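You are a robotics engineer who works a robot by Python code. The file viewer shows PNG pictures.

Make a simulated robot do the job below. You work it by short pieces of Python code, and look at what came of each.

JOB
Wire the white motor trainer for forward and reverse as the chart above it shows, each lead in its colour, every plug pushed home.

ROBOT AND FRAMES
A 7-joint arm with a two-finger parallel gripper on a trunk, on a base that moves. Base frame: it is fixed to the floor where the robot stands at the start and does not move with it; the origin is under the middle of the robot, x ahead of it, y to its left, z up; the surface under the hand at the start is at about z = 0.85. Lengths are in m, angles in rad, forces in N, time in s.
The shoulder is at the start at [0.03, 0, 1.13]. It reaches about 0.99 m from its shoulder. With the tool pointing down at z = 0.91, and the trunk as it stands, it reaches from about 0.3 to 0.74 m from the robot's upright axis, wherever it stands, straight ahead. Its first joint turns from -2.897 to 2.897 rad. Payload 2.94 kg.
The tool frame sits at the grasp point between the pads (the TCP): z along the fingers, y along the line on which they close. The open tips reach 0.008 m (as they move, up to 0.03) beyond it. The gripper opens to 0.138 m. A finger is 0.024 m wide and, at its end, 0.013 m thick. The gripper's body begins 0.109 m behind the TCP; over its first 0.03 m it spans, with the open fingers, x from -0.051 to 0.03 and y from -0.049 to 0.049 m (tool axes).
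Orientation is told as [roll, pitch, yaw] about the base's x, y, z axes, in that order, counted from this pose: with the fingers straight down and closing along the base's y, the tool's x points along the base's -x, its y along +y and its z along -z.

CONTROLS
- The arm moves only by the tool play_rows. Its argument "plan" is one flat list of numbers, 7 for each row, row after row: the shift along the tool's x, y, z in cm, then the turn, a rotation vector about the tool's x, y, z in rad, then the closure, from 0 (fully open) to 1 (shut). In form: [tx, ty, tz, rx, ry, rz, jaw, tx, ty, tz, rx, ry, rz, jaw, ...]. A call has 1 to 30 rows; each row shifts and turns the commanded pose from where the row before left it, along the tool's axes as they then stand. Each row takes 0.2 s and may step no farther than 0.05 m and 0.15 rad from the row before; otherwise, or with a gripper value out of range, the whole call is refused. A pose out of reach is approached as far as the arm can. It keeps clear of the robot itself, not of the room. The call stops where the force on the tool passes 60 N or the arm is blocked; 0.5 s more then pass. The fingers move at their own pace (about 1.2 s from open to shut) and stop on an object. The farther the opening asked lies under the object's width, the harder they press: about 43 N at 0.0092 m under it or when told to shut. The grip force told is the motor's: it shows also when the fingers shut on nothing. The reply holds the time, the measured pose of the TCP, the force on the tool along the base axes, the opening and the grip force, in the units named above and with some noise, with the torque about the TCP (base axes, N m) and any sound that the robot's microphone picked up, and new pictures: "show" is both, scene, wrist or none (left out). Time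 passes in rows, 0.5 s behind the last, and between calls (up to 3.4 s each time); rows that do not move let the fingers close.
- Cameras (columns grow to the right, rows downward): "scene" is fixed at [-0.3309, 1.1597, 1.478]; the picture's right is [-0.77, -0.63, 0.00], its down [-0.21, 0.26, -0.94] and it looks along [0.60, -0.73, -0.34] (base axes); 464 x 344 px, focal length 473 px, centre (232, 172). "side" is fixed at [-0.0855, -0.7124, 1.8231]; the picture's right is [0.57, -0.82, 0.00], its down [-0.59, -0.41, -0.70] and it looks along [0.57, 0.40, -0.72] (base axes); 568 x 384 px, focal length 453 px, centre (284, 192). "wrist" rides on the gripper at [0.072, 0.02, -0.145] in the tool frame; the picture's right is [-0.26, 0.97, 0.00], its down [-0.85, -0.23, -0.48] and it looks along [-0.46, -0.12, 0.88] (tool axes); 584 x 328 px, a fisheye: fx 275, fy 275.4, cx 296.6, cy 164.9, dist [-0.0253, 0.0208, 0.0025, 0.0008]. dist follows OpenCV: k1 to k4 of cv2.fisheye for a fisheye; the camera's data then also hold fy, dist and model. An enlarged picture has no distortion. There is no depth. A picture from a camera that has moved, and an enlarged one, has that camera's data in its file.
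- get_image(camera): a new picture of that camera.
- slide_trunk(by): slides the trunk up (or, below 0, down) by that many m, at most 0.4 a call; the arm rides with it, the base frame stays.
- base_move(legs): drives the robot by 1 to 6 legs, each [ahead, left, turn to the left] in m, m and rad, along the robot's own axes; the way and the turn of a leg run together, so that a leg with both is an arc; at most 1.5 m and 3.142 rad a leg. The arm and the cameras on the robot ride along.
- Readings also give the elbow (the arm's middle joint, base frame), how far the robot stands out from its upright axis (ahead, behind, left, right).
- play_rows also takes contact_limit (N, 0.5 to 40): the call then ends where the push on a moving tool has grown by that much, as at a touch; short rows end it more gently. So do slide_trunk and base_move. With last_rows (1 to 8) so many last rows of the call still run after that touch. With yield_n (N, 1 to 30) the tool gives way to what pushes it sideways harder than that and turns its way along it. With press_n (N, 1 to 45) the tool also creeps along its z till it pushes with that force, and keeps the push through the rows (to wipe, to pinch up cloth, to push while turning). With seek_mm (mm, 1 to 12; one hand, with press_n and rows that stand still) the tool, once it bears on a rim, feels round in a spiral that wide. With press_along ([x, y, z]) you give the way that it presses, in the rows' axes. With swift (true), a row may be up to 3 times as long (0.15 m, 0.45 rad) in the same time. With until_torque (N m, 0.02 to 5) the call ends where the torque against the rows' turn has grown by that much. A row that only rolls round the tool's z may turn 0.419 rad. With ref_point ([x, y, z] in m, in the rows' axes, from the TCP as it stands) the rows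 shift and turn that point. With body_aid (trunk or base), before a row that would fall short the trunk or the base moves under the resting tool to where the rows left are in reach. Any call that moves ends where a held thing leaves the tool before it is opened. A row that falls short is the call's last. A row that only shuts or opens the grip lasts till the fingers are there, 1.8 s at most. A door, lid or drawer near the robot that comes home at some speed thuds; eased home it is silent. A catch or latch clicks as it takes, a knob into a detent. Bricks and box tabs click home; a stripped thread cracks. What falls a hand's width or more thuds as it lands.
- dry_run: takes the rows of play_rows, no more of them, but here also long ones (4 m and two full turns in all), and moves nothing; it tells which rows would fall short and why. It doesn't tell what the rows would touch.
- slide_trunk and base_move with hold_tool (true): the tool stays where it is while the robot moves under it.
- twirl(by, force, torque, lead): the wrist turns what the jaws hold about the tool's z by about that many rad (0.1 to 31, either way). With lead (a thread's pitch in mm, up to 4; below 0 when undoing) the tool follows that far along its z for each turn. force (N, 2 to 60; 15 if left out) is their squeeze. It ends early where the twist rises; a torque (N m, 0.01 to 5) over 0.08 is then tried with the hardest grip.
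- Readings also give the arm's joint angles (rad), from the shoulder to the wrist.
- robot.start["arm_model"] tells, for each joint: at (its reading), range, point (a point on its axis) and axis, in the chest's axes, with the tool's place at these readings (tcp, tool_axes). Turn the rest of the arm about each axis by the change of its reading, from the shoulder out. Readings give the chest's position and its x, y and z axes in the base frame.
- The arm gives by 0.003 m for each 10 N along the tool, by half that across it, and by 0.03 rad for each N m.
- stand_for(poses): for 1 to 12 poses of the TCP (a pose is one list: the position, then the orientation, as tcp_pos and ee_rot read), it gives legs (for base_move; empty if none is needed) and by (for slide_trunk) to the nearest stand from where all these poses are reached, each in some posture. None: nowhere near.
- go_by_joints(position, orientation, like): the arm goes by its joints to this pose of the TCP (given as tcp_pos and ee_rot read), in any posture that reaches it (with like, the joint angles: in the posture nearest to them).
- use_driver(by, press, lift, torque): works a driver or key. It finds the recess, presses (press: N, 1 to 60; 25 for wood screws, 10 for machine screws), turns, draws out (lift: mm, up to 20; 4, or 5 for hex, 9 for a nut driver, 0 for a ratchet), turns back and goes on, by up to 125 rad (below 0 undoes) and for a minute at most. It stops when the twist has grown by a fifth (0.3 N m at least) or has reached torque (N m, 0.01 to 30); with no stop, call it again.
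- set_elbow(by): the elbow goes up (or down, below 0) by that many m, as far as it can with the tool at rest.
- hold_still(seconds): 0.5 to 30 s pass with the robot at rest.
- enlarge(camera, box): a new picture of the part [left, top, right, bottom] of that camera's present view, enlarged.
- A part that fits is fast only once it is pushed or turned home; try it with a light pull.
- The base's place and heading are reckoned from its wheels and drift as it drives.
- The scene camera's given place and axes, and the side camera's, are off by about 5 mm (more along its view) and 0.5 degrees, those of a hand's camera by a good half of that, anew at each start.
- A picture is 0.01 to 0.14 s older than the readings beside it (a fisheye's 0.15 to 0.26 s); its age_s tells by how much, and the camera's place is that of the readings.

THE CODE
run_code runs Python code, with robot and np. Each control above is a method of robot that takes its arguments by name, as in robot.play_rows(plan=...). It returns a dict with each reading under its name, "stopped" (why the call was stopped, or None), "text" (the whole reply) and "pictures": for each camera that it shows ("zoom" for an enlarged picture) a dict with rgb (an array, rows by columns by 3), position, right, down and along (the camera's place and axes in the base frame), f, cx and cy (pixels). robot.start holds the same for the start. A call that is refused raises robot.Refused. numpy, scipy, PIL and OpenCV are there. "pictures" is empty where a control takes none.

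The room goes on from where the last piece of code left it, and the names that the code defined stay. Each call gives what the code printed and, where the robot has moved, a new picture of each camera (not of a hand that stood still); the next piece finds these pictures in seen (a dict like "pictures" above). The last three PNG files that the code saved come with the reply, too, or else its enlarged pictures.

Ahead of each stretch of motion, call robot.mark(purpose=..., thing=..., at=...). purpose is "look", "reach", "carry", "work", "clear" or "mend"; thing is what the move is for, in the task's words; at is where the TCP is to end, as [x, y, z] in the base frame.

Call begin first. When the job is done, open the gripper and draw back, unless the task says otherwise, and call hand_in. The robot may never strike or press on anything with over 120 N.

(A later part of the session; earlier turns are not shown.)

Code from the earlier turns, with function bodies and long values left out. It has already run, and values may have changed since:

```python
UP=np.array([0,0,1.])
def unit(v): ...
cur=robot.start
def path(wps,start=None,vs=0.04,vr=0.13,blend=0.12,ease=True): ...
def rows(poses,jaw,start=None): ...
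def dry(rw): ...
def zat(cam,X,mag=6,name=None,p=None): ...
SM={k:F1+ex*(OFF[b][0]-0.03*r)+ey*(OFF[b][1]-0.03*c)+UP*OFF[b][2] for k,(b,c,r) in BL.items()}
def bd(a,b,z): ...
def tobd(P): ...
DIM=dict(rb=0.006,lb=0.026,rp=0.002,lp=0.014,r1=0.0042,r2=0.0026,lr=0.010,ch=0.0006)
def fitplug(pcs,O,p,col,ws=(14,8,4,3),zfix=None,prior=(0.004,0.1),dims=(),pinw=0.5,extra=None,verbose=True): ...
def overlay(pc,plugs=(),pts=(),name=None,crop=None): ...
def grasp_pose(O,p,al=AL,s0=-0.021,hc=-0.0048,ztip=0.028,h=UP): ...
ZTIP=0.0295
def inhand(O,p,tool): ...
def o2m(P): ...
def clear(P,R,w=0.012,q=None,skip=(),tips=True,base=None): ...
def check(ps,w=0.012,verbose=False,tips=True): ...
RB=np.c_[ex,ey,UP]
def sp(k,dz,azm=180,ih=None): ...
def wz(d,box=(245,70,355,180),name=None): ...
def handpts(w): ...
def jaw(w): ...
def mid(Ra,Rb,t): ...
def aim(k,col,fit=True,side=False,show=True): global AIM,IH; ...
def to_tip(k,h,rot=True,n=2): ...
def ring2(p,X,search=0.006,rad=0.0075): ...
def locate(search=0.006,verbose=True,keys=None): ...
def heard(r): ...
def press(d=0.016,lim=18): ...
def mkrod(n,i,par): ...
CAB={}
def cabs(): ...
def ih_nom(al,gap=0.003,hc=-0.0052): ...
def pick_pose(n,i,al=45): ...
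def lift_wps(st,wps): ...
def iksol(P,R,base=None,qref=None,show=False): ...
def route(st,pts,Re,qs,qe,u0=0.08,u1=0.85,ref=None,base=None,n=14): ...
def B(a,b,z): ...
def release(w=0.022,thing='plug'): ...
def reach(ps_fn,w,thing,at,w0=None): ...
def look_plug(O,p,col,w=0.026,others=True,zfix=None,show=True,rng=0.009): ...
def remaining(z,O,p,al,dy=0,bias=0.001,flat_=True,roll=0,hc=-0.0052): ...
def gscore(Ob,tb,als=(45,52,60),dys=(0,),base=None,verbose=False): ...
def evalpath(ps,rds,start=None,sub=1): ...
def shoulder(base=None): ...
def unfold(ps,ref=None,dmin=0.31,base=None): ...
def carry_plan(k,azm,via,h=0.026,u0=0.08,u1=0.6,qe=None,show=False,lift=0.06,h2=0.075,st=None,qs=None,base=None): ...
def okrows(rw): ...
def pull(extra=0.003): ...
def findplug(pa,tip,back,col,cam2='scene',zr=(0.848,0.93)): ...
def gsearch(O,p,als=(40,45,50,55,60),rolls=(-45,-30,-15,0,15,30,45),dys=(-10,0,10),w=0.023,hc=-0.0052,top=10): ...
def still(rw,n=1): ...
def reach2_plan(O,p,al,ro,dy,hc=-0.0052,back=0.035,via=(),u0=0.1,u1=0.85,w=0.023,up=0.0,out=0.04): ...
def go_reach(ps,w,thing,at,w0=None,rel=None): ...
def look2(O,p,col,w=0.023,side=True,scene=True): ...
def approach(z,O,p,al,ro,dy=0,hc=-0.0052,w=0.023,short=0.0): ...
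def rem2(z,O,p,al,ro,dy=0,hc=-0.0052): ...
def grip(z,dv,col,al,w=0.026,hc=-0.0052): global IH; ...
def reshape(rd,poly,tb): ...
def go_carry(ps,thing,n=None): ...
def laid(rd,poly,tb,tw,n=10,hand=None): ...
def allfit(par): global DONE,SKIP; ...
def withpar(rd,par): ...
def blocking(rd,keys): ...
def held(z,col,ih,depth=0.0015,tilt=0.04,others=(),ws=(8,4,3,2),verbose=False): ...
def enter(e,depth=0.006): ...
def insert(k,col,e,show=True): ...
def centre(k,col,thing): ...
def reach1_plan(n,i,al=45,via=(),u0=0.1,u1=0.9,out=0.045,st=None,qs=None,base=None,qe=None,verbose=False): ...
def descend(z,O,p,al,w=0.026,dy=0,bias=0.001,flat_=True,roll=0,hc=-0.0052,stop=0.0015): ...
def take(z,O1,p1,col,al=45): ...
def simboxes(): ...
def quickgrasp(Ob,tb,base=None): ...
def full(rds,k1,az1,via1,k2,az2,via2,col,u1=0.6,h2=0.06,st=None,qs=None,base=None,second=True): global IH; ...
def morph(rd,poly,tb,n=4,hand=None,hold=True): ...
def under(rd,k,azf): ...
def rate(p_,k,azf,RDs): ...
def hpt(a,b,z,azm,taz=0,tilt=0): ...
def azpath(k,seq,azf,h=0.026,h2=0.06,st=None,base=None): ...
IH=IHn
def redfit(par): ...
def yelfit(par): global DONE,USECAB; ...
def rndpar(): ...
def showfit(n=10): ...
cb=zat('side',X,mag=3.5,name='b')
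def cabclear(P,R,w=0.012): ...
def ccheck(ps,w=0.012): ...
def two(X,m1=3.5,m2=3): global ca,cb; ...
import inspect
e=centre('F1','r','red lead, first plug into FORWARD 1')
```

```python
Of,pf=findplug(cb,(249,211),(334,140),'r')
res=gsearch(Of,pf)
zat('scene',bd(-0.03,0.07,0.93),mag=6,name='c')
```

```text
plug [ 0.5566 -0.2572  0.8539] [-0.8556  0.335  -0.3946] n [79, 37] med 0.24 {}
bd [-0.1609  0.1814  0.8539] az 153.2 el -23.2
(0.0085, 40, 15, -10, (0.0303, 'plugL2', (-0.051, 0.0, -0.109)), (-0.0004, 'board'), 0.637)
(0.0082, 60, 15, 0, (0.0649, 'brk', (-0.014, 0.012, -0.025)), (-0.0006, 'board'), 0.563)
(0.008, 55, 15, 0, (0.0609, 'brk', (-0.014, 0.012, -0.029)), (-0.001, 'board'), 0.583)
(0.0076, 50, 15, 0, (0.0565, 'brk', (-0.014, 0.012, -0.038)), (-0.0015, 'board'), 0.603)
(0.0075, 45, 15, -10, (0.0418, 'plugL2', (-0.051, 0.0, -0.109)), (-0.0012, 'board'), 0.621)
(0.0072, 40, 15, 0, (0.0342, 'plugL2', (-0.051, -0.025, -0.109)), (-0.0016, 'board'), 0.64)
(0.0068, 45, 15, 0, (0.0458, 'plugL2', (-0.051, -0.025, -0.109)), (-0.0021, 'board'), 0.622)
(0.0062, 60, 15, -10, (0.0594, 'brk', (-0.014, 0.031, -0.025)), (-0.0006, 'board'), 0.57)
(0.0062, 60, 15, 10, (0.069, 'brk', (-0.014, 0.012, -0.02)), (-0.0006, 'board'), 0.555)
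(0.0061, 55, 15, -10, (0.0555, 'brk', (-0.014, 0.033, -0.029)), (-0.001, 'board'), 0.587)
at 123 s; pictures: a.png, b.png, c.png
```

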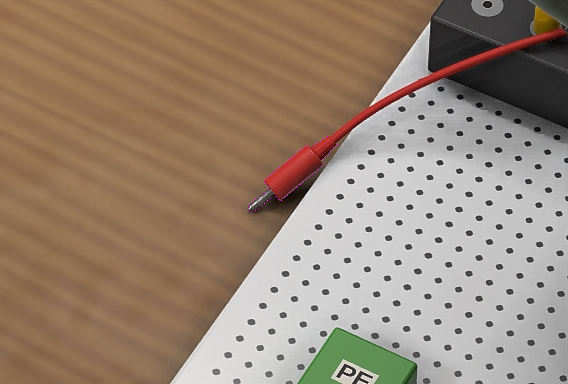

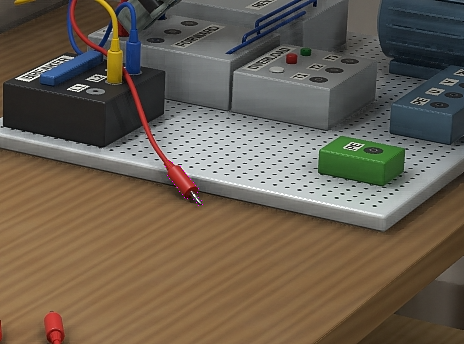

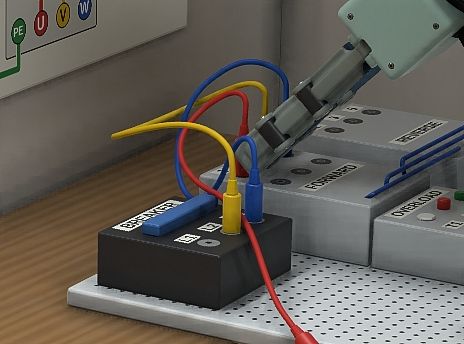

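```python
res=gsearch(Of,pf,als=(45,50),rolls=(10,15,20,25,30),dys=(-5,0),hc=-0.0045,w=0.022)
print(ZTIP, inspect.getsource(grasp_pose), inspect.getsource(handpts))
print(CAB.keys())
```

```text
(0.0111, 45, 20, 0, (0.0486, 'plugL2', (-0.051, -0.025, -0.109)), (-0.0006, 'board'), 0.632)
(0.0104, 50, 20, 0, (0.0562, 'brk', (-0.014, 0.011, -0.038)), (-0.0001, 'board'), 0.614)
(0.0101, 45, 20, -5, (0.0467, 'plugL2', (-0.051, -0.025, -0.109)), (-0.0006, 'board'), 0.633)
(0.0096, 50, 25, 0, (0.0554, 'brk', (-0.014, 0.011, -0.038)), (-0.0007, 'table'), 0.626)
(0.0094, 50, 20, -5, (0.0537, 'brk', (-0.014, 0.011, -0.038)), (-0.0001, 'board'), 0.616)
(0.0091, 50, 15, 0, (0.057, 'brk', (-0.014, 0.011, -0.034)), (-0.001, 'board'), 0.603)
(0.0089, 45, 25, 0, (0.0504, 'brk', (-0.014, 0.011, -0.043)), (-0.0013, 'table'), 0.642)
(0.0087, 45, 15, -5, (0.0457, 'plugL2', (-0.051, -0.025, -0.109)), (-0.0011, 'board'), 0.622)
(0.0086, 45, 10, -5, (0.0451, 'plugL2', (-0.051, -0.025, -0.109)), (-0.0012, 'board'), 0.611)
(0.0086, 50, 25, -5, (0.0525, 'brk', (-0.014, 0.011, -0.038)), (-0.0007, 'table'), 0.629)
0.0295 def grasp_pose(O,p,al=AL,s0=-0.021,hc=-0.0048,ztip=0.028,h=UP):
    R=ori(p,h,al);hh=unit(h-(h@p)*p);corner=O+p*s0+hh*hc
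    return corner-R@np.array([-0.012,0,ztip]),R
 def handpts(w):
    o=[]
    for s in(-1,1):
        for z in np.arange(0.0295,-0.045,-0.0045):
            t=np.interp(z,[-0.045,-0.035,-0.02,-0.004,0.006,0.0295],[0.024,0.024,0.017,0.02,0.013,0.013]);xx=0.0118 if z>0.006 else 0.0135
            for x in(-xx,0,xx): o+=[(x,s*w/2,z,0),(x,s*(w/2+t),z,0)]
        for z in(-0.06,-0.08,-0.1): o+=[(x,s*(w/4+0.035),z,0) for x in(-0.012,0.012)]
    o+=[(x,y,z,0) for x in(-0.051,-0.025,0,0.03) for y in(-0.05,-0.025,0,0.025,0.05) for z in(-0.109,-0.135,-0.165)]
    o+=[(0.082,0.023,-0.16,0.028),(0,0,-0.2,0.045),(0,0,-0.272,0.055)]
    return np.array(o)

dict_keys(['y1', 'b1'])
at 123 s; pictures: none, as the robot has not moved
```

```python
G=dict(al=45,ro=20,dy=0,hc=-0.0042)
ps,Pg,Rg=reach2_plan(Of,pf,45,20,0,hc=-0.0042,via=[(-0.11,0.07,1.0)],w=0.022,u0=0.15)
ccheck(ps[1:],0.022)
check(ps[1:],0.022,verbose=True)
print([tobd(o2m(P)).round(3).tolist() for P,R in ps])
r=dry(rows(ps,jaw(0.022)))
```

```text
rows 17 ik 0.0001 q_end [-0.07  1.01 -0.16  1.05  0.09  1.56  0.62] max dq 0.23 min clear 0 (0.0239, 'plugF1', (-0.012, -0.011, 0.03)) end (0.0294, 'board', (-0.012, 0.011, 0.03))
approach (0.0489, 'plugL2', (-0.051, -0.025, -0.109))
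  cables 2 (0.024, 'b1', (0.0, 0.024, 0.03)) end (0.061, 'y1', (-0.051, -0.025, -0.109))
rows 17 ik 0.0001 q_end [-0.07  1.01 -0.16  1.05  0.09  1.56  0.62] max dq 0.23 min clear 0 (0.0239, 'plugF1', (-0.012, -0.011, 0.03)) end (0.0294, 'board', (-0.012, 0.011, 0.03))
[-0.19  0.66 -0.78  2.   -1.24 -0.65  1.14] (0.0239, 'plugF1', (-0.012, -0.011, 0.03))
[-0.31  0.6  -0.82  2.08 -1.12 -0.52  1.08] (0.0341, 'plugL3', (0.012, 0.024, 0.03))
[-0.47  0.58 -0.88  2.13 -0.94 -0.37  1.01] (0.028, 'plugL3', (0.012, 0.024, 0.03))
[-0.62  0.58 -0.93  2.15 -0.82 -0.2   1.02] (0.0277, 'plugL3', (0.012, 0.024, 0.03))
[-0.68  0.55 -0.91  2.13 -0.78  0.01  1.08] (0.0347, 'plugL3', (0.012, 0.024, 0.03))
[-0.64  0.5  -0.78  2.07 -0.74  0.24  1.11] (0.0408, 'plugL3', (0.0, 0.024, 0.03))
[-0.56  0.49 -0.63  1.98 -0.64  0.44  1.07] (0.0418, 'plugL3', (-0.012, 0.024, 0.03))
[-0.48  0.52 -0.52  1.87 -0.51  0.62  1.  ] (0.0374, 'plugL2', (-0.012, 0.024, 0.03))
[-0.41  0.57 -0.44  1.75 -0.39  0.78  0.93] (0.0333, 'plugL2', (-0.012, 0.024, 0.03))
[-0.35  0.62 -0.38  1.62 -0.28  0.93  0.86] (0.0332, 'plugL2', (-0.012, 0.024, 0.03))
[-0.29  0.68 -0.33  1.5  -0.19  1.08  0.8 ] (0.0396, 'plugL2', (-0.012, 0.024, 0.03))
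[-0.23  0.75 -0.29  1.37 -0.11  1.22  0.75] (0.0415, 'brk', (-0.012, 0.024, 0.03))
[-0.17  0.83 -0.25  1.24 -0.04  1.36  0.7 ] (0.0387, 'brk', (-0.012, 0.024, 0.03))
[-0.12  0.91 -0.21  1.1   0.02  1.5   0.66] (0.0413, 'brk', (-0.012, 0.024, 0.03))
[-0.09  0.98 -0.18  1.    0.06  1.6   0.63] (0.0471, 'brk', (-0.012, 0.024, 0.03))
[-0.07  1.02 -0.16  0.98  0.09  1.62  0.62] (0.0445, 'board', (-0.012, 0.011, 0.03))
[-0.07  1.01 -0.16  1.05  0.09  1.56  0.62] (0.0294, 'board', (-0.012, 0.011, 0.03))
[[-0.035, -0.001, 0.956], [-0.052, 0.004, 0.972], [-0.065, 0.014, 0.982], [-0.075, 0.026, 0.986], [-0.086, 0.04, 0.99], [-0.096, 0.053, 0.994], [-0.104, 0.066, 0.997], [-0.108, 0.079, 0.995], [-0.109, 0.093, 0.991], [-0.108, 0.107, 0.985], [-0.108, 0.119, 0.98], [-0.107, 0.131, 0.976], [-0.107, 0.143, 0.971], [-0.106, 0.154, 0.967], [-0.106, 0.164, 0.962], [-0.108, 0.174, 0.953], [-0.114, 0.182, 0.936], [-0.123, 0.181, 0.919]]
every row is in reach
at 123 s; pictures: scene, wrist, side
```

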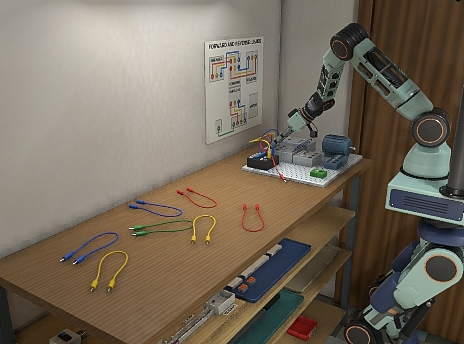

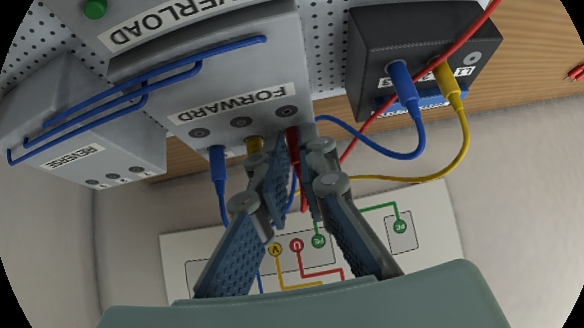

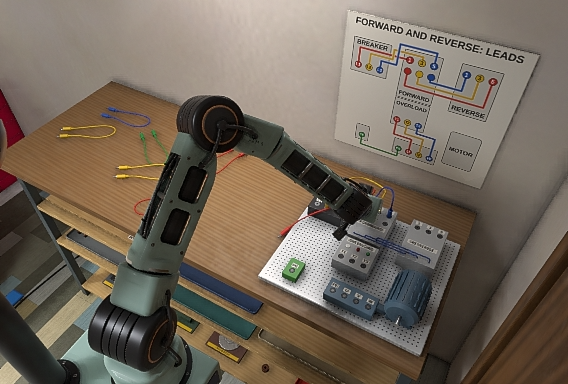

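```python
go_reach(ps,0.0225,'red lead, second plug',Pg,w0=0.0188,rel='red lead, plug in FORWARD 1')
z,O1,p1=look2(Of,pf,'r',w=0.0225)
```

```text
t 127.6 tcp [ 0.5933 -0.2533  0.9202] rot [-0.338  0.34  -0.63 ] F [-0.3, 0.9, -0.5] w 0.0224 gf 0.1 
 q [-0.077, 1.014, -0.176, 1.044, 0.096, 1.566, 0.613] stop None
sockets 9 L1 PE T1 T2 T3 PM U V W adj [ 0.0035 -0.002  -0.0032  0.0009  0.0002 -0.0028] rms px 0.03
plug [ 0.5562 -0.257   0.8537] [-0.8595  0.334  -0.3869] n [195, 79, 46] med 0.29 {}
moved mm [-0.4  0.2 -0.1] az 153.3 el -22.8
at 128 s; pictures: scene, wrist, side, a.png, b.png
```

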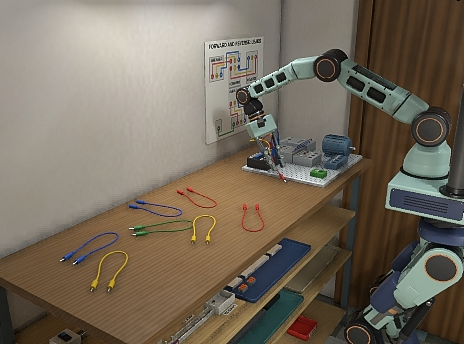

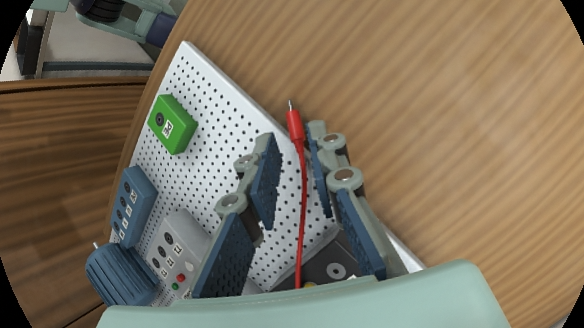

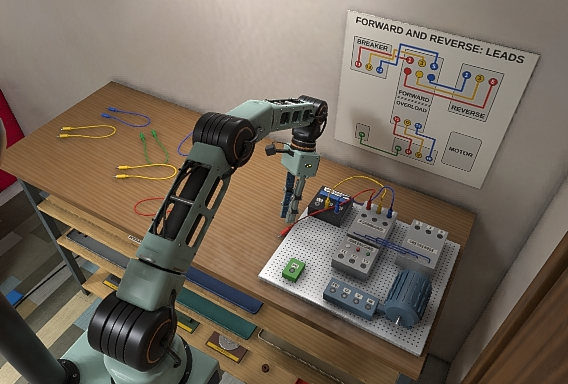

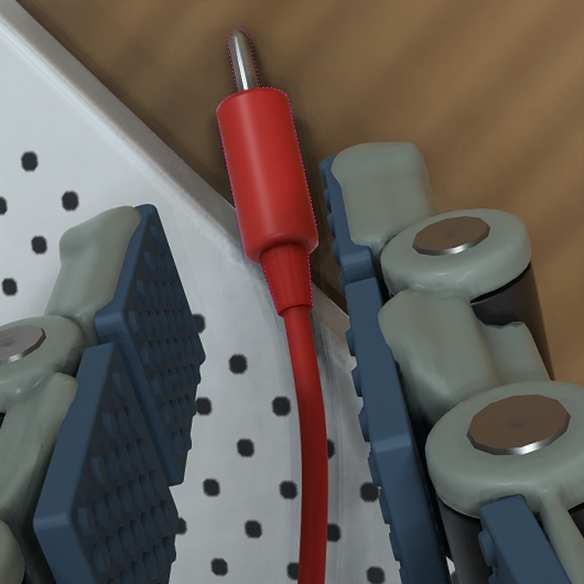

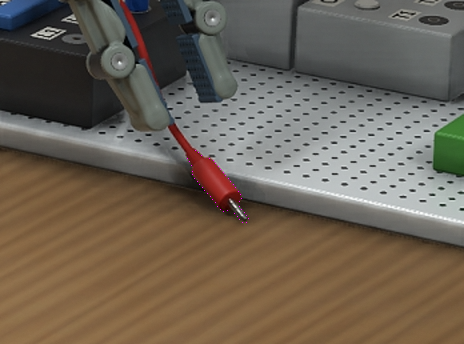

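```python
Pg,Rg=approach(z,O1,p1,45,20,0,hc=-0.0042,w=0.0225,short=0.001)
z,O1,p1=look2(O1,p1,'r',w=0.0225);dv=rem2(z,O1,p1,45,20,0,hc=-0.0042)
```

```text
t 128.6 tcp [ 0.5735 -0.2555  0.8895] rot [-0.35   0.342 -0.624] F [0.3, 0.2, 0.1] w 0.0224 gf 0.0 
 q [-0.087, 1.007, -0.176, 1.157, 0.091, 1.468, 0.607] stop None
sockets 8 PE T1 T2 PM T3 U V W adj [ 0.0023 -0.0024 -0.0027 -0.0005  0.0021 -0.0028] rms px 0.04
plug [ 0.5565 -0.257   0.8539] [-0.854   0.3262 -0.4054] n [157, 32, 35] med 0.27 {}
moved mm [ 0.3 -0.   0.2] az 153.6 el -23.9
remaining mm [1.1 2.5 0. ] in tool [ 0.8  2.5 -0.6] rot [-0.001 -0.02   0.002]
at 129 s; pictures: scene, wrist, side, a.png, b.png
```

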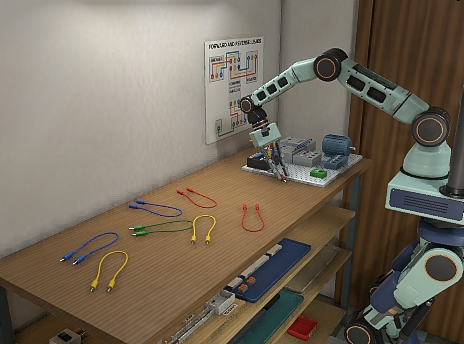

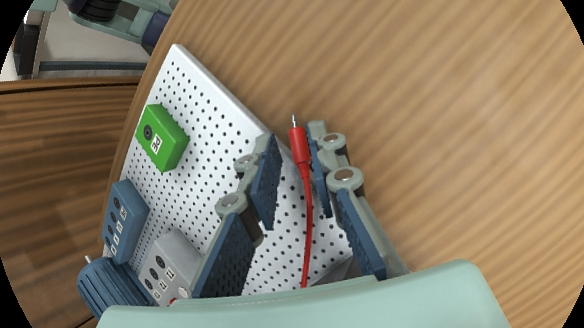

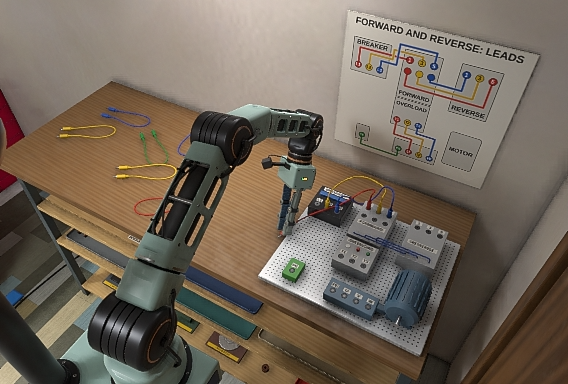

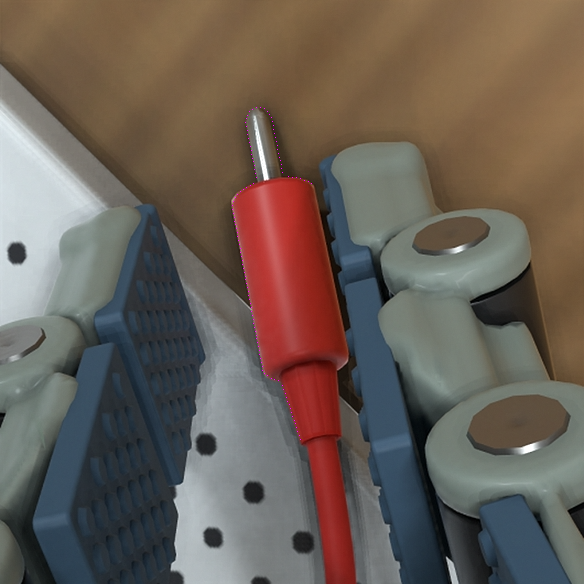

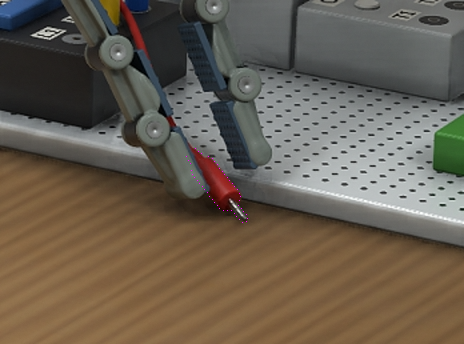

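```python
grip(z,dv,'r',45,w=0.0225,hc=-0.0042)
two(bd(-0.03,0.07,0.93),5,4)
```

```text
t 129.5 tcp [ 0.5747 -0.2538  0.8893] rot [-0.35   0.342 -0.622] F [0.1, 0.2, -0.5] w 0.0121 gf 42.9 
 q [-0.091, 1.011, -0.175, 1.15, 0.093, 1.473, 0.611] stop None
plug [ 0.5556 -0.2552  0.8574] [-0.8504  0.3436 -0.3984] n [122] med 0.05 {}
IH (array([0.0042, 0.0003, 0.0404]), array([0.7048, 0.0225, 0.7091])) nominal (array([0.0051, 0.    , 0.0407]), array([0.7071, 0.    , 0.7071]))
at 130 s; pictures: scene, wrist, side, a.png, b.png
```

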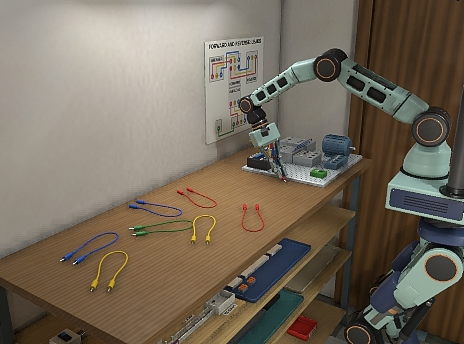

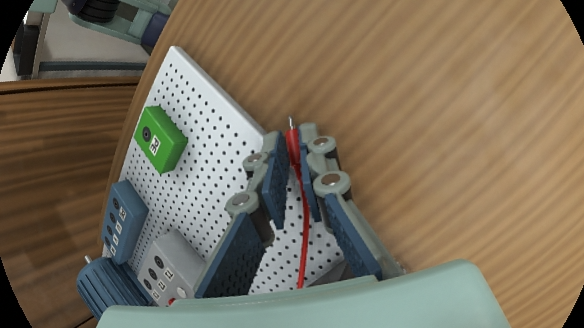

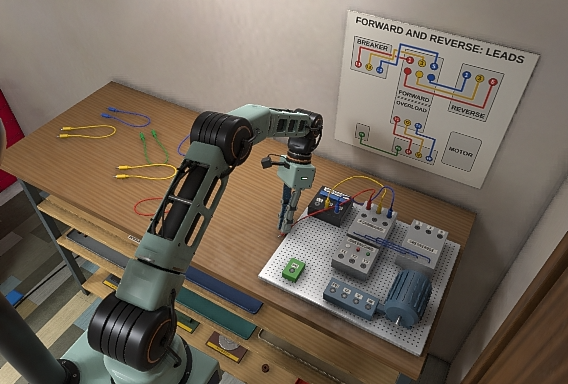

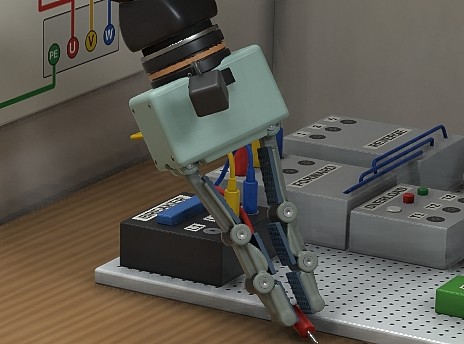

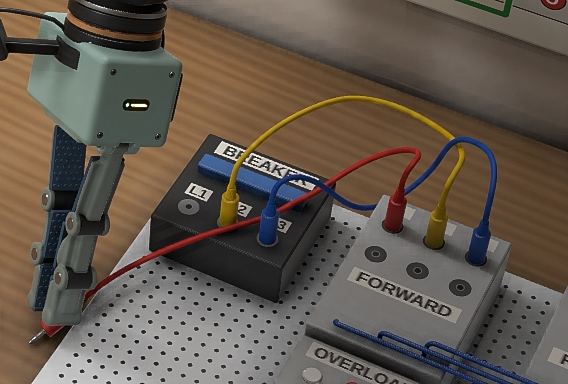

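```python
cb=zat('side',bd(-0.01,0.045,0.935),mag=7,name='b');ca=zat('scene',bd(-0.01,0.045,0.935),mag=9,name='a')
```

```text
at 130 s; pictures: b.png, a.png
```

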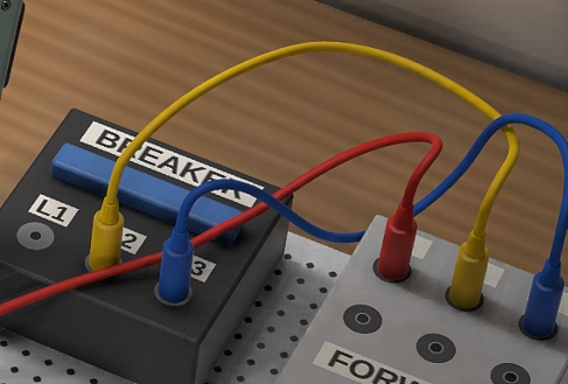

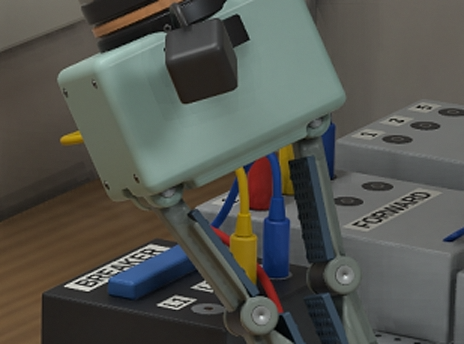

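```python
for a_ in (160,170,175,180,185):
    P,R=sp('L1',-0.0005,a_);print(a_,clear(P,R,0.012,skip=('brk',)),clear(P,R,0.02,skip=('brk',)),cabclear(P,R),np.linalg.norm(P-R[:,2]*0.272-shoulder()).round(3))
ps=carry_plan('L1',170,[(-0.125,0.165,1.0),(-0.07,0.125,1.10)],lift=0.05,u0=0.08,u1=0.6,show=True)
check(ps[1:],verbose=True);ccheck(ps[1:])
Ft=SM['F1']+UP*0.036
for P,R in ps:
    O=o2m(P+R@IH[0]);p=R@IH[1];print(tobd(O).round(3),(p@RB).round(2),np.linalg.norm(O-p*0.036-Ft).round(3))
```

```text
160 (0.005, 'plugL2', (-0.012, -0.019, 0.03)) (0.0012, 'plugL2', (-0.012, -0.023, 0.03)) (0.019, 'y1', (-0.012, -0.019, 0.02)) 0.398
170 (0.0047, 'plugL2', (-0.012, -0.019, 0.03)) (0.0008, 'plugL2', (-0.012, -0.023, 0.03)) (0.017, 'y1', (-0.012, -0.019, 0.016)) 0.387
175 (0.0048, 'plugL2', (-0.012, -0.019, 0.03)) (0.0009, 'plugL2', (-0.012, -0.023, 0.03)) (0.016, 'y1', (-0.012, -0.019, 0.016)) 0.385
180 (0.0049, 'plugL2', (0.0, -0.019, 0.03)) (0.0009, 'plugL2', (0.0, -0.023, 0.03)) (0.015, 'y1', (-0.012, -0.019, 0.016)) 0.386
185 (0.0044, 'plugL2', (0.0, -0.019, 0.025)) (0.0004, 'plugL2', (0.0, -0.023, 0.025)) (0.013, 'y1', (-0.012, -0.019, 0.011)) 0.389
    2.56 [-0.01  0.45 -0.06  2.18  0.36 -0.28 -0.24]
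    3.4 [-0.65  0.61 -0.82  2.18 -0.65 -0.35  1.  ]
    4.4 [ 0.64  0.55  0.69  2.18  0.88 -0.49 -0.97]
    5.05 [ 0.42  0.49  0.42  2.18 -2.39  0.39  2.39]
    7.7 [-0.43  0.51 -0.55  2.18  2.86  0.27 -2.61]
rows 17 ik 0.0001 q_end [-0.59  0.58 -0.75  2.18 -0.56 -0.32  0.88] max dq 0.24 min clear 16 (0.0063, 'plugL2', (0.0, -0.019, 0.03)) end (0.0063, 'plugL2', (0.0, -0.019, 0.03))
[-0.09  0.88 -0.17  1.24  0.09  1.45  0.57] (0.0452, 'board', (-0.012, 0.006, 0.03))
[-0.07  0.77 -0.16  1.35  0.09  1.35  0.5 ] (0.0647, 'board', (-0.012, 0.006, 0.03))
[-0.05  0.66 -0.15  1.45  0.1   1.24  0.43] (0.0802, 'brk', (-0.012, 0.019, 0.03))
[-0.03  0.57 -0.13  1.54  0.11  1.13  0.36] (0.089, 'brk', (-0.012, 0.019, 0.03))
[-0.02  0.47 -0.12  1.63  0.12  1.03  0.3 ] (0.0967, 'plugL2', (-0.012, -0.019, 0.03))
[-0.    0.38 -0.12  1.72  0.12  0.92  0.24] (0.1015, 'plugL2', (-0.012, -0.019, 0.03))
[ 0.01  0.3  -0.11  1.8   0.12  0.8   0.18] (0.109, 'plugL2', (-0.012, -0.019, 0.03))
[ 0.01  0.23 -0.11  1.87  0.12  0.68  0.14] (0.1192, 'plugL2', (-0.012, -0.019, 0.03))
[ 0.01  0.17 -0.11  1.94  0.09  0.56  0.12] (0.1317, 'plugL2', (0.0, -0.019, 0.03))
[-0.02  0.12 -0.12  2.01  0.02  0.43  0.14] (0.1419, 'plugL2', (0.012, -0.019, 0.03))
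[-0.07  0.08 -0.16  2.06 -0.15  0.32  0.26] (0.1544, 'plugL2', (0.012, -0.019, 0.03))
[-0.15  0.08 -0.22  2.1  -0.39  0.21  0.47] (0.1548, 'plugL2', (0.012, -0.019, 0.03))
[-0.26  0.15 -0.34  2.13 -0.59  0.11  0.68] (0.1259, 'plugL2', (0.012, -0.019, 0.03))
[-0.44  0.26 -0.55  2.16 -0.69 -0.01  0.84] (0.088, 'plugL2', (0.012, -0.019, 0.03))
[-0.55  0.39 -0.68  2.17 -0.66 -0.14  0.88] (0.0505, 'plugL2', (0.012, -0.019, 0.03))
[-0.59  0.51 -0.74  2.18 -0.59 -0.26  0.88] (0.0165, 'plugL2', (0.012, -0.019, 0.03))
[-0.59  0.58 -0.75  2.18 -0.56 -0.32  0.88] (0.0063, 'plugL2', (0.0, -0.019, 0.03))
  cables 16 (0.01, 'y1', (-0.012, -0.019, 0.03)) end (0.01, 'y1', (-0.012, -0.019, 0.03))
[-0.163  0.183  0.874] [-0.82  0.42 -0.4 ] 0.221
[-0.162  0.183  0.901] [-0.8   0.41 -0.44] 0.216
[-0.157  0.18   0.92 ] [-0.77  0.4  -0.5 ] 0.21
[-0.15   0.177  0.938] [-0.73  0.38 -0.57] 0.205
[-0.142  0.173  0.957] [-0.68  0.36 -0.64] 0.202
[-0.135  0.17   0.975] [-0.62  0.34 -0.71] 0.202
[-0.127  0.166  0.994] [-0.55  0.32 -0.77] 0.204
[-0.118  0.16   1.012] [-0.46  0.29 -0.84] 0.207
[-0.109  0.153  1.03 ] [-0.37  0.25 -0.89] 0.21
[-0.099  0.146  1.047] [-0.28  0.2  -0.94] 0.216
[-0.089  0.139  1.065] [-0.18  0.14 -0.97] 0.223
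[-0.08   0.132  1.082] [-0.08  0.07 -0.99] 0.232
[-0.07   0.127  1.085] [-0.01  0.01 -1.  ] 0.23
[-0.063  0.127  1.057] [ 0. -0. -1.] 0.207
[-0.056  0.129  1.02 ] [ 0. -0. -1.] 0.181
[-0.05   0.13   0.983] [ 0. -0. -1.] 0.159
[-0.048  0.131  0.945] [-0. -0. -1.] 0.145
[-0.048  0.131  0.926] [ 0. -0. -1.] 0.141
at 130 s; pictures: none, as the robot has not moved
```

```python
ps=carry_plan('L1',172,[(-0.125,0.165,1.0),(-0.065,0.125,1.125)],lift=0.05,u0=0.08,u1=0.6)
check(ps[1:])
zs=[(P+R@IH[0])[2] for P,R in ps];n=int(np.argmax(zs))+2;print(np.round(zs,3),n)
go_carry(ps,'red lead, second plug to L1',n=n)
two(bd(-0.03,0.07,0.98),4,3.5)
```

```text
rows 18 ik 0.0001 q_end [-0.41  0.51 -0.55  2.19 -0.39 -0.3   0.6 ] max dq 0.17 min clear 17 (0.0059, 'plugL2', (0.0, -0.019, 0.03)) end (0.0059, 'plugL2', (0.0, -0.019, 0.03))
[0.874 0.903 0.923 0.942 0.962 0.982 1.002 1.022 1.042 1.061 1.081 1.101 1.113 1.096 1.058 1.021 0.983 0.945 0.925] 14
t 132.8 tcp [ 0.6317 -0.2976  1.1292] rot [-0.022 -0.781 -0.028] F [-0.1, 0.6, -1.9] w 0.0121 gf 42.5 
 q [-0.042, 0.075, -0.129, 2.079, -0.278, 0.218, 0.321] stop None
at 133 s; pictures: scene, wrist, side, a.png, b.png
```

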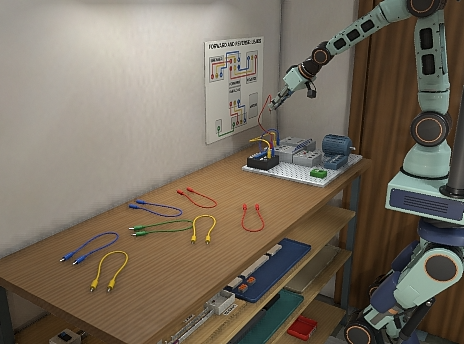

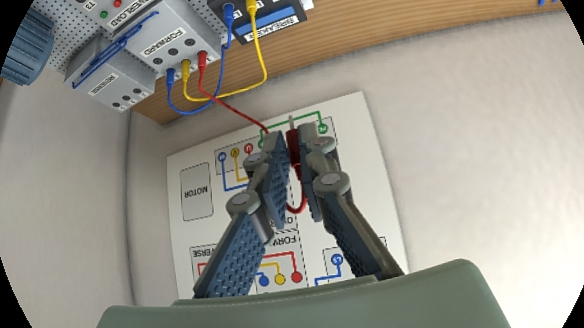

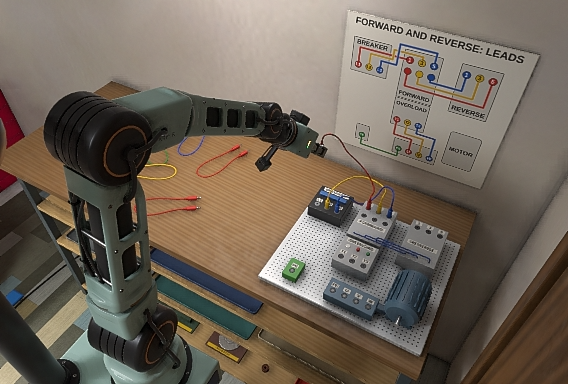

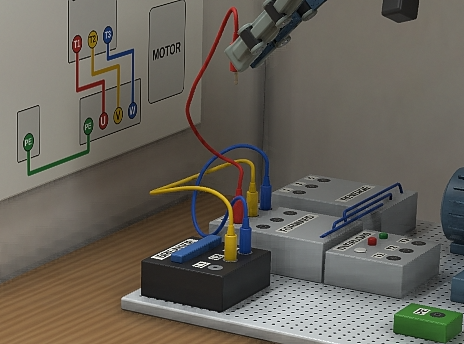

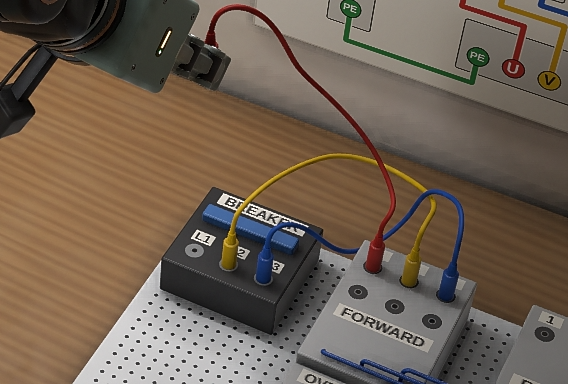

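```python
ps2=path([sp('L1',0.075,172),sp('L1',0.026,172)]);check(ps2)
go_carry(ps2,'red lead, second plug to L1');e=aim('L1','r')
```

```text
rows 6 ik 0.0001 q_end [-0.41  0.51 -0.55  2.19 -0.39 -0.3   0.6 ] max dq 0.15 min clear 5 (0.0059, 'plugL2', (0.0, -0.019, 0.03)) end (0.0059, 'plugL2', (0.0, -0.019, 0.03))
t 134.6 tcp [ 0.6457 -0.2962  0.9584] rot [-0.034 -0.783 -0.02 ] F [-0.1, 1.2, -0.5] w 0.0121 gf 43.0 
 q [-0.379, 0.496, -0.513, 2.197, -0.328, -0.293, 0.522] stop None
sockets 10 L1 G1 G3 T1 T2 G5 T3 R1 R3 R5 adj [-0.0005 -0.0004 -0.0017  0.0004 -0.0015 -0.001 ] rms px 0.1
plug [ 0.6712 -0.299   0.926 ] [ 0.0112 -0.0104 -0.9999] n [114, 11] med 0.04 {}
IH (array([0.0042, 0.0003, 0.0406]), array([0.6972, 0.013 , 0.7168])) tip-socket mm [-2.6 -2.3 12.3] axis [ 0.01  -0.011 -1.   ]
at 135 s; pictures: scene, wrist, side, a.png, b.png
```

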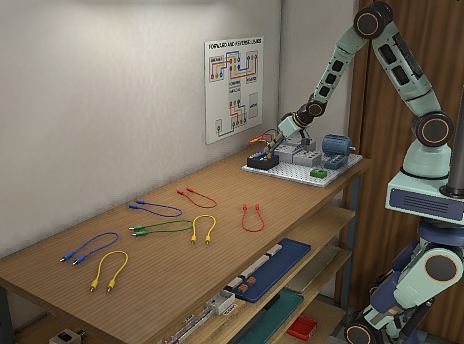

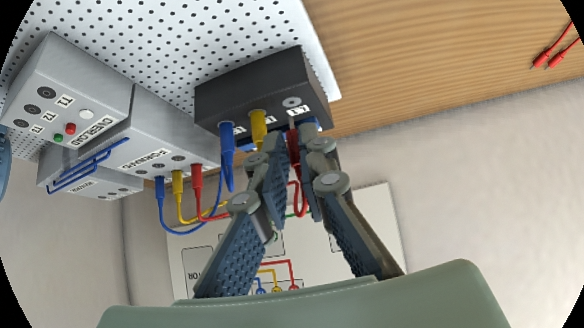

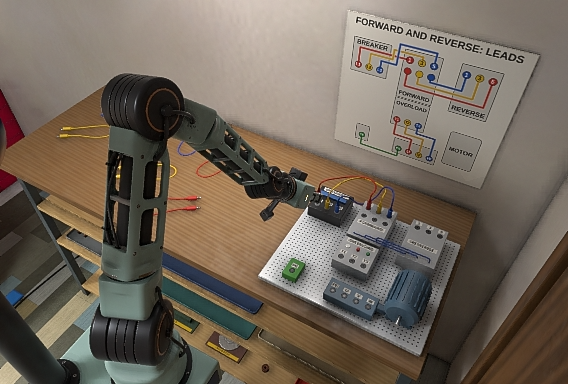

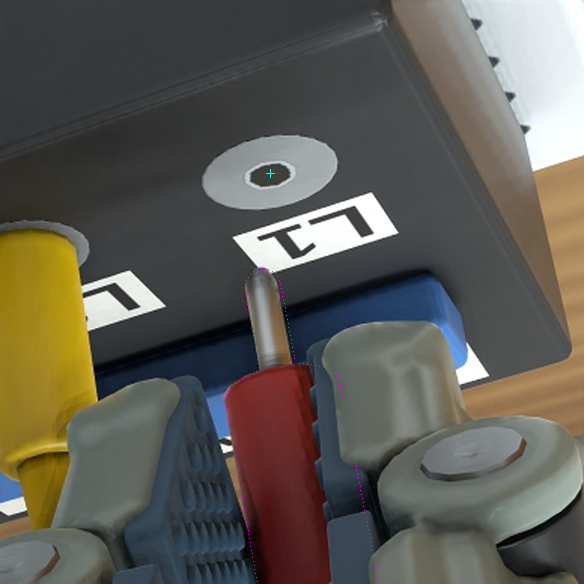

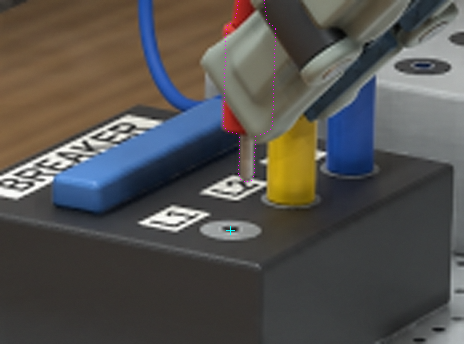

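```python
e=centre('L1','r','red lead, second plug into L1')
```

```text
t 135.4 tcp [ 0.6481 -0.292   0.9492] rot [-0.018 -0.775 -0.034] F [-0.6, 0.5, -0.1] w 0.0121 gf 43.1 
 q [-0.353, 0.518, -0.483, 2.182, -0.337, -0.297, 0.539] stop None
sockets 10 L1 G1 G3 T1 T2 G5 T3 R1 R3 R5 adj [ 0.0003 -0.001  -0.0023  0.0017 -0.0008 -0.0007] rms px 0.09
plug [ 0.6751 -0.2959  0.9157] [-0.0136  0.0045 -0.9999] n [126, 11] med 0.09 {}
IH (array([0.0039, 0.0002, 0.0414]), array([0.7079, 0.0154, 0.7062])) tip-socket mm [1.2 0.7 2.1] axis [-0.013  0.006 -1.   ]
at 135 s; pictures: scene, wrist, side, a.png, b.png
```

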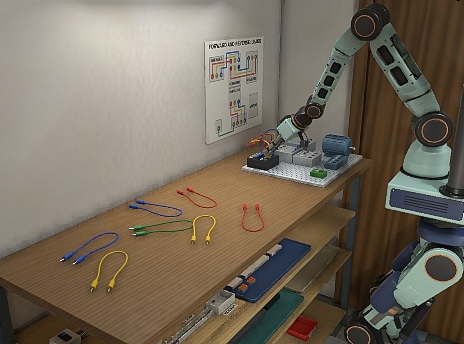

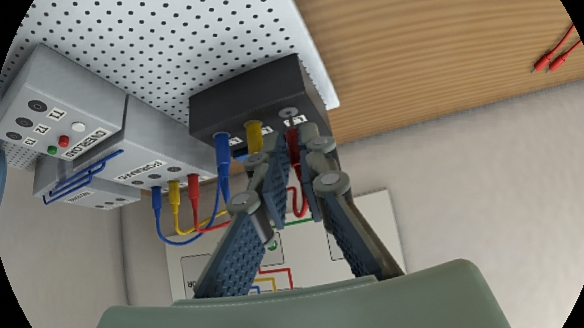

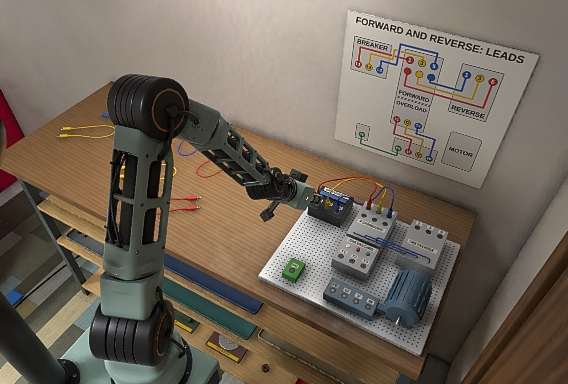

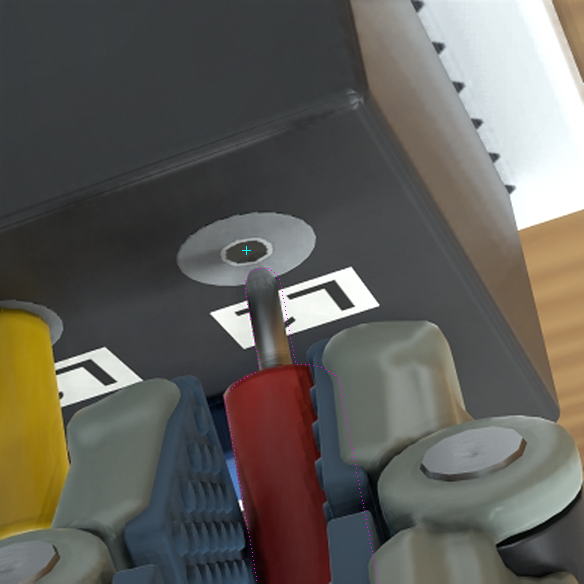

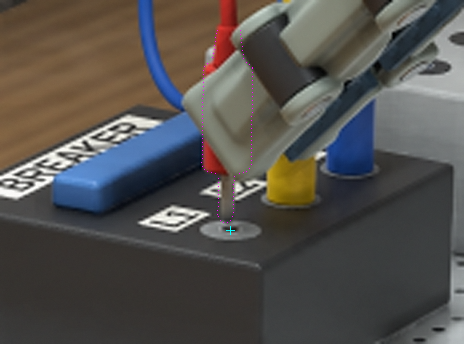

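```python
IH=(np.array([0.0041,0.0003,0.0409]),unit(np.array([0.7025,0.014,0.7115])))
e=aim('L1','r',fit=False,show=False);ok=insert('L1','r',e)
```

```text
sockets 10 L1 G1 G3 T1 T2 G5 T3 R1 R3 R5 adj [ 0.0003 -0.001  -0.0023  0.0017 -0.0008 -0.0007] rms px 0.09
IH (array([0.0041, 0.0003, 0.0409]), array([0.7025, 0.014 , 0.7115])) tip-socket mm [0.8 0.9 2.3] axis [-0.006  0.003 -1.   ]
STOPPED stopped in row 5: the force on the tool changed by as much as was asked; the commanded pose now lies on the row's line, as far along as the tool got
t 136.9 tcp [ 0.651  -0.2939  0.9455] rot [-0.018 -0.775 -0.034] F [0.0, 0.0, 0.1] w 0.0121 gf 42.7 
 q [-0.34, 0.531, -0.475, 2.175, -0.34, -0.304, 0.541] stop stopped in row 5: the force on the tool changed by as much as was asked; the commanded pose now lies on the row's line, as far along as the tool got
sockets 9 L1 G1 G3 T1 T2 G5 R1 R3 R5 adj [ 0.0001 -0.0009 -0.0024  0.0009  0.0015  0.0006] rms px 0.06
IH (array([0.0041, 0.0003, 0.0409]), array([0.7025, 0.014 , 0.7115])) tip-socket mm [ 2.9 -0.6 -2. ] axis [-0.007  0.004 -1.   ]
sockets 9 L1 G1 G3 T1 T2 G5 R1 R3 R5 adj [ 0.0001 -0.0009 -0.0024  0.0009  0.0015  0.0006] rms px 0.07
IH (array([0.0041, 0.0003, 0.0409]), array([0.7025, 0.014 , 0.7115])) tip-socket mm [ 2.8 -0.6 -2. ] axis [-0.007  0.004 -1.   ]
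NOT IN
at 137 s; pictures: scene, wrist, side, a.png, b.png
```

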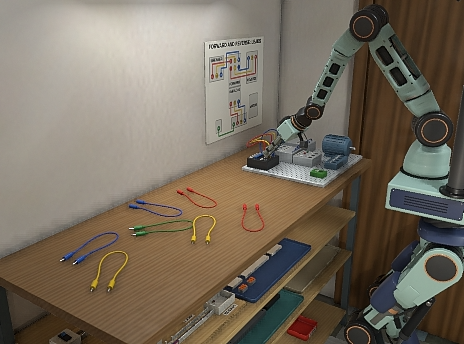

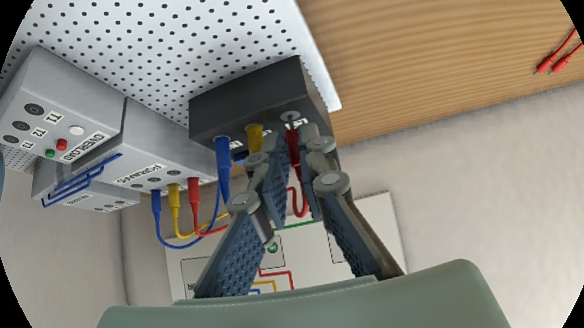

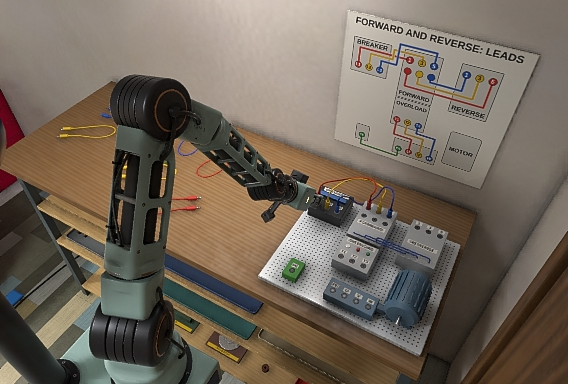

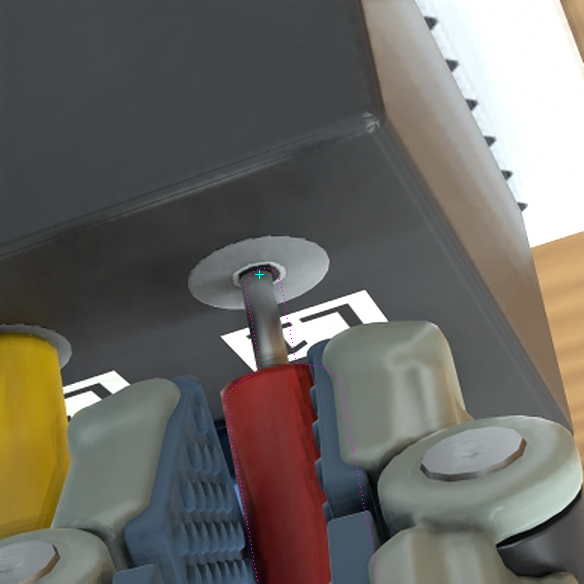

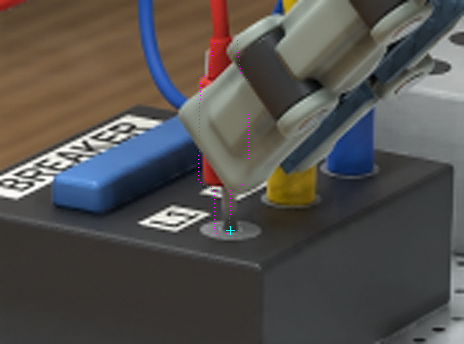

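```python
d=locate();z=wz(d);P,R=z['tool'];O,p=P+R@IH[0],R@IH[1]
sa=zat('scene',SM['L1']+UP*0.02,mag=16);sb=zat('side',SM['L1']+UP*0.02,mag=14)
for q in (z,sa,sb): q['occ']=(*z['tool'],0.012)
O1,p1=fitplug([z,sa,sb],O,p,'r',ws=(8,5,3,2),prior=(0.004,0.2))
print('tip',((O1+p1*DIM['lp']-SM['L1'])@RB*1e3).round(1),'axis',(p1@RB).round(3),inhand(O1,p1,z['tool']))
overlay(wz(d,(255,80,335,160)),[(O1,p1)],[SM['L1']],name='a');overlay(sa,[(O1,p1)],[SM['L1']],name='b');overlay(sb,[(O1,p1)],[SM['L1']],name='c')
```

```text
sockets 9 L1 G1 G3 T1 T2 G5 R1 R3 R5 adj [ 0.0001 -0.0009 -0.0024  0.0009  0.0015  0.0006] rms px 0.07
plug [ 0.6771 -0.2973  0.9112] [-0.0255 -0.0057 -0.9997] n [130, 19, 35] med 0.63 {}
tip [ 2.9 -1.1 -2.5] axis [-0.026 -0.003 -1.   ] (array([ 0.0042, -0.    ,  0.0415]), array([0.7151, 0.0045, 0.699 ]))
at 137 s; pictures: a.png, b.png, c.png
```

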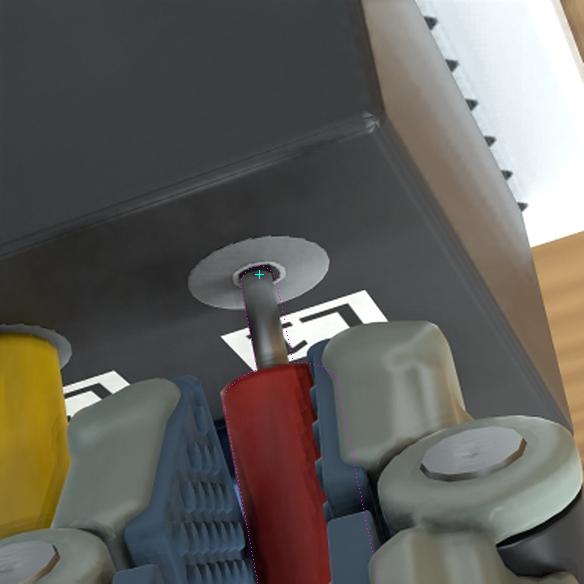

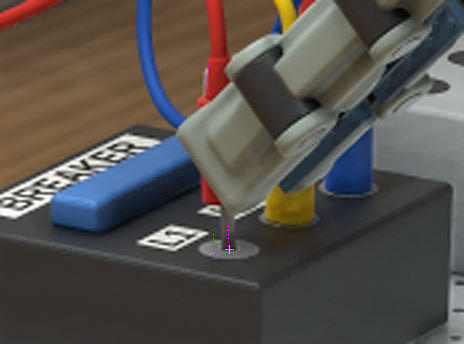

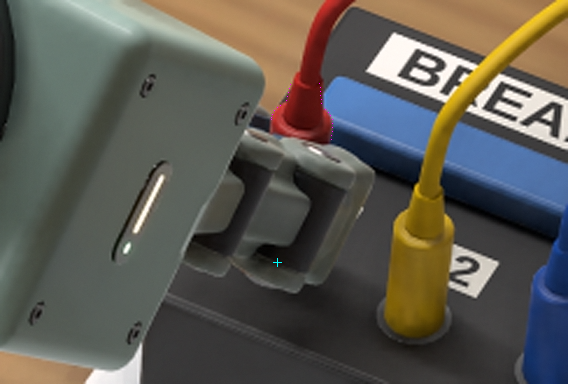

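```python
for ta in (0.05,0.1,0.15,0.2):
    p0=unit(RB@np.array([-ta,0,-1]));O0=SM['L1']-UP*0.0015-p0*DIM['lp']
    O1,p1=fitplug([z,sa,sb],O0,p0,'r',ws=(5,3,2),prior=(0.004,0.2))
    print(ta,'tip',((O1+p1*DIM['lp']-SM['L1'])@RB*1e3).round(1),'axis',(p1@RB).round(3),inhand(O1,p1,z['tool']))
s=zat('scene',SM['L1']+UP*0.02,mag=22,name='a');overlay(s,[(O1,p1)],[SM['L1']],name='b');wz(d,(270,100,320,150),'c');print(cur['ft_force'],cur.get('ft_torque'))
```

```text
plug [ 0.6753 -0.297   0.9118] [-0.0922  0.0086 -0.9957] n [126, 31, 36] med 0.41 {}
0.05 tip [ 0.2 -0.3 -1.7] axis [-0.091  0.017 -0.996] (array([0.0051, 0.0002, 0.0397]), array([0.7605, 0.0156, 0.6492]))
plug [ 0.6753 -0.297   0.9118] [-0.0906  0.0086 -0.9958] n [127, 31, 36] med 0.4 {}
0.1 tip [ 0.2 -0.3 -1.7] axis [-0.089  0.017 -0.996] (array([0.005 , 0.0002, 0.0397]), array([0.7595, 0.0157, 0.6504]))
plug [ 0.6753 -0.297   0.9118] [-0.0909  0.0083 -0.9958] n [130, 32, 36] med 0.41 {}
0.15 tip [ 0.2 -0.3 -1.7] axis [-0.09   0.017 -0.996] (array([0.0051, 0.0002, 0.0397]), array([0.7596, 0.0154, 0.6502]))
plug [ 0.6753 -0.297   0.9118] [-0.095   0.0075 -0.9955] n [134, 33, 38] med 0.38 {}
0.2 tip [ 0.1 -0.3 -1.7] axis [-0.094  0.016 -0.995] (array([0.0051, 0.0002, 0.0397]), array([0.7623, 0.0144, 0.6471]))
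[0.0, 0.0, 0.1] None
at 137 s; pictures: a.png, b.png, c.png
```

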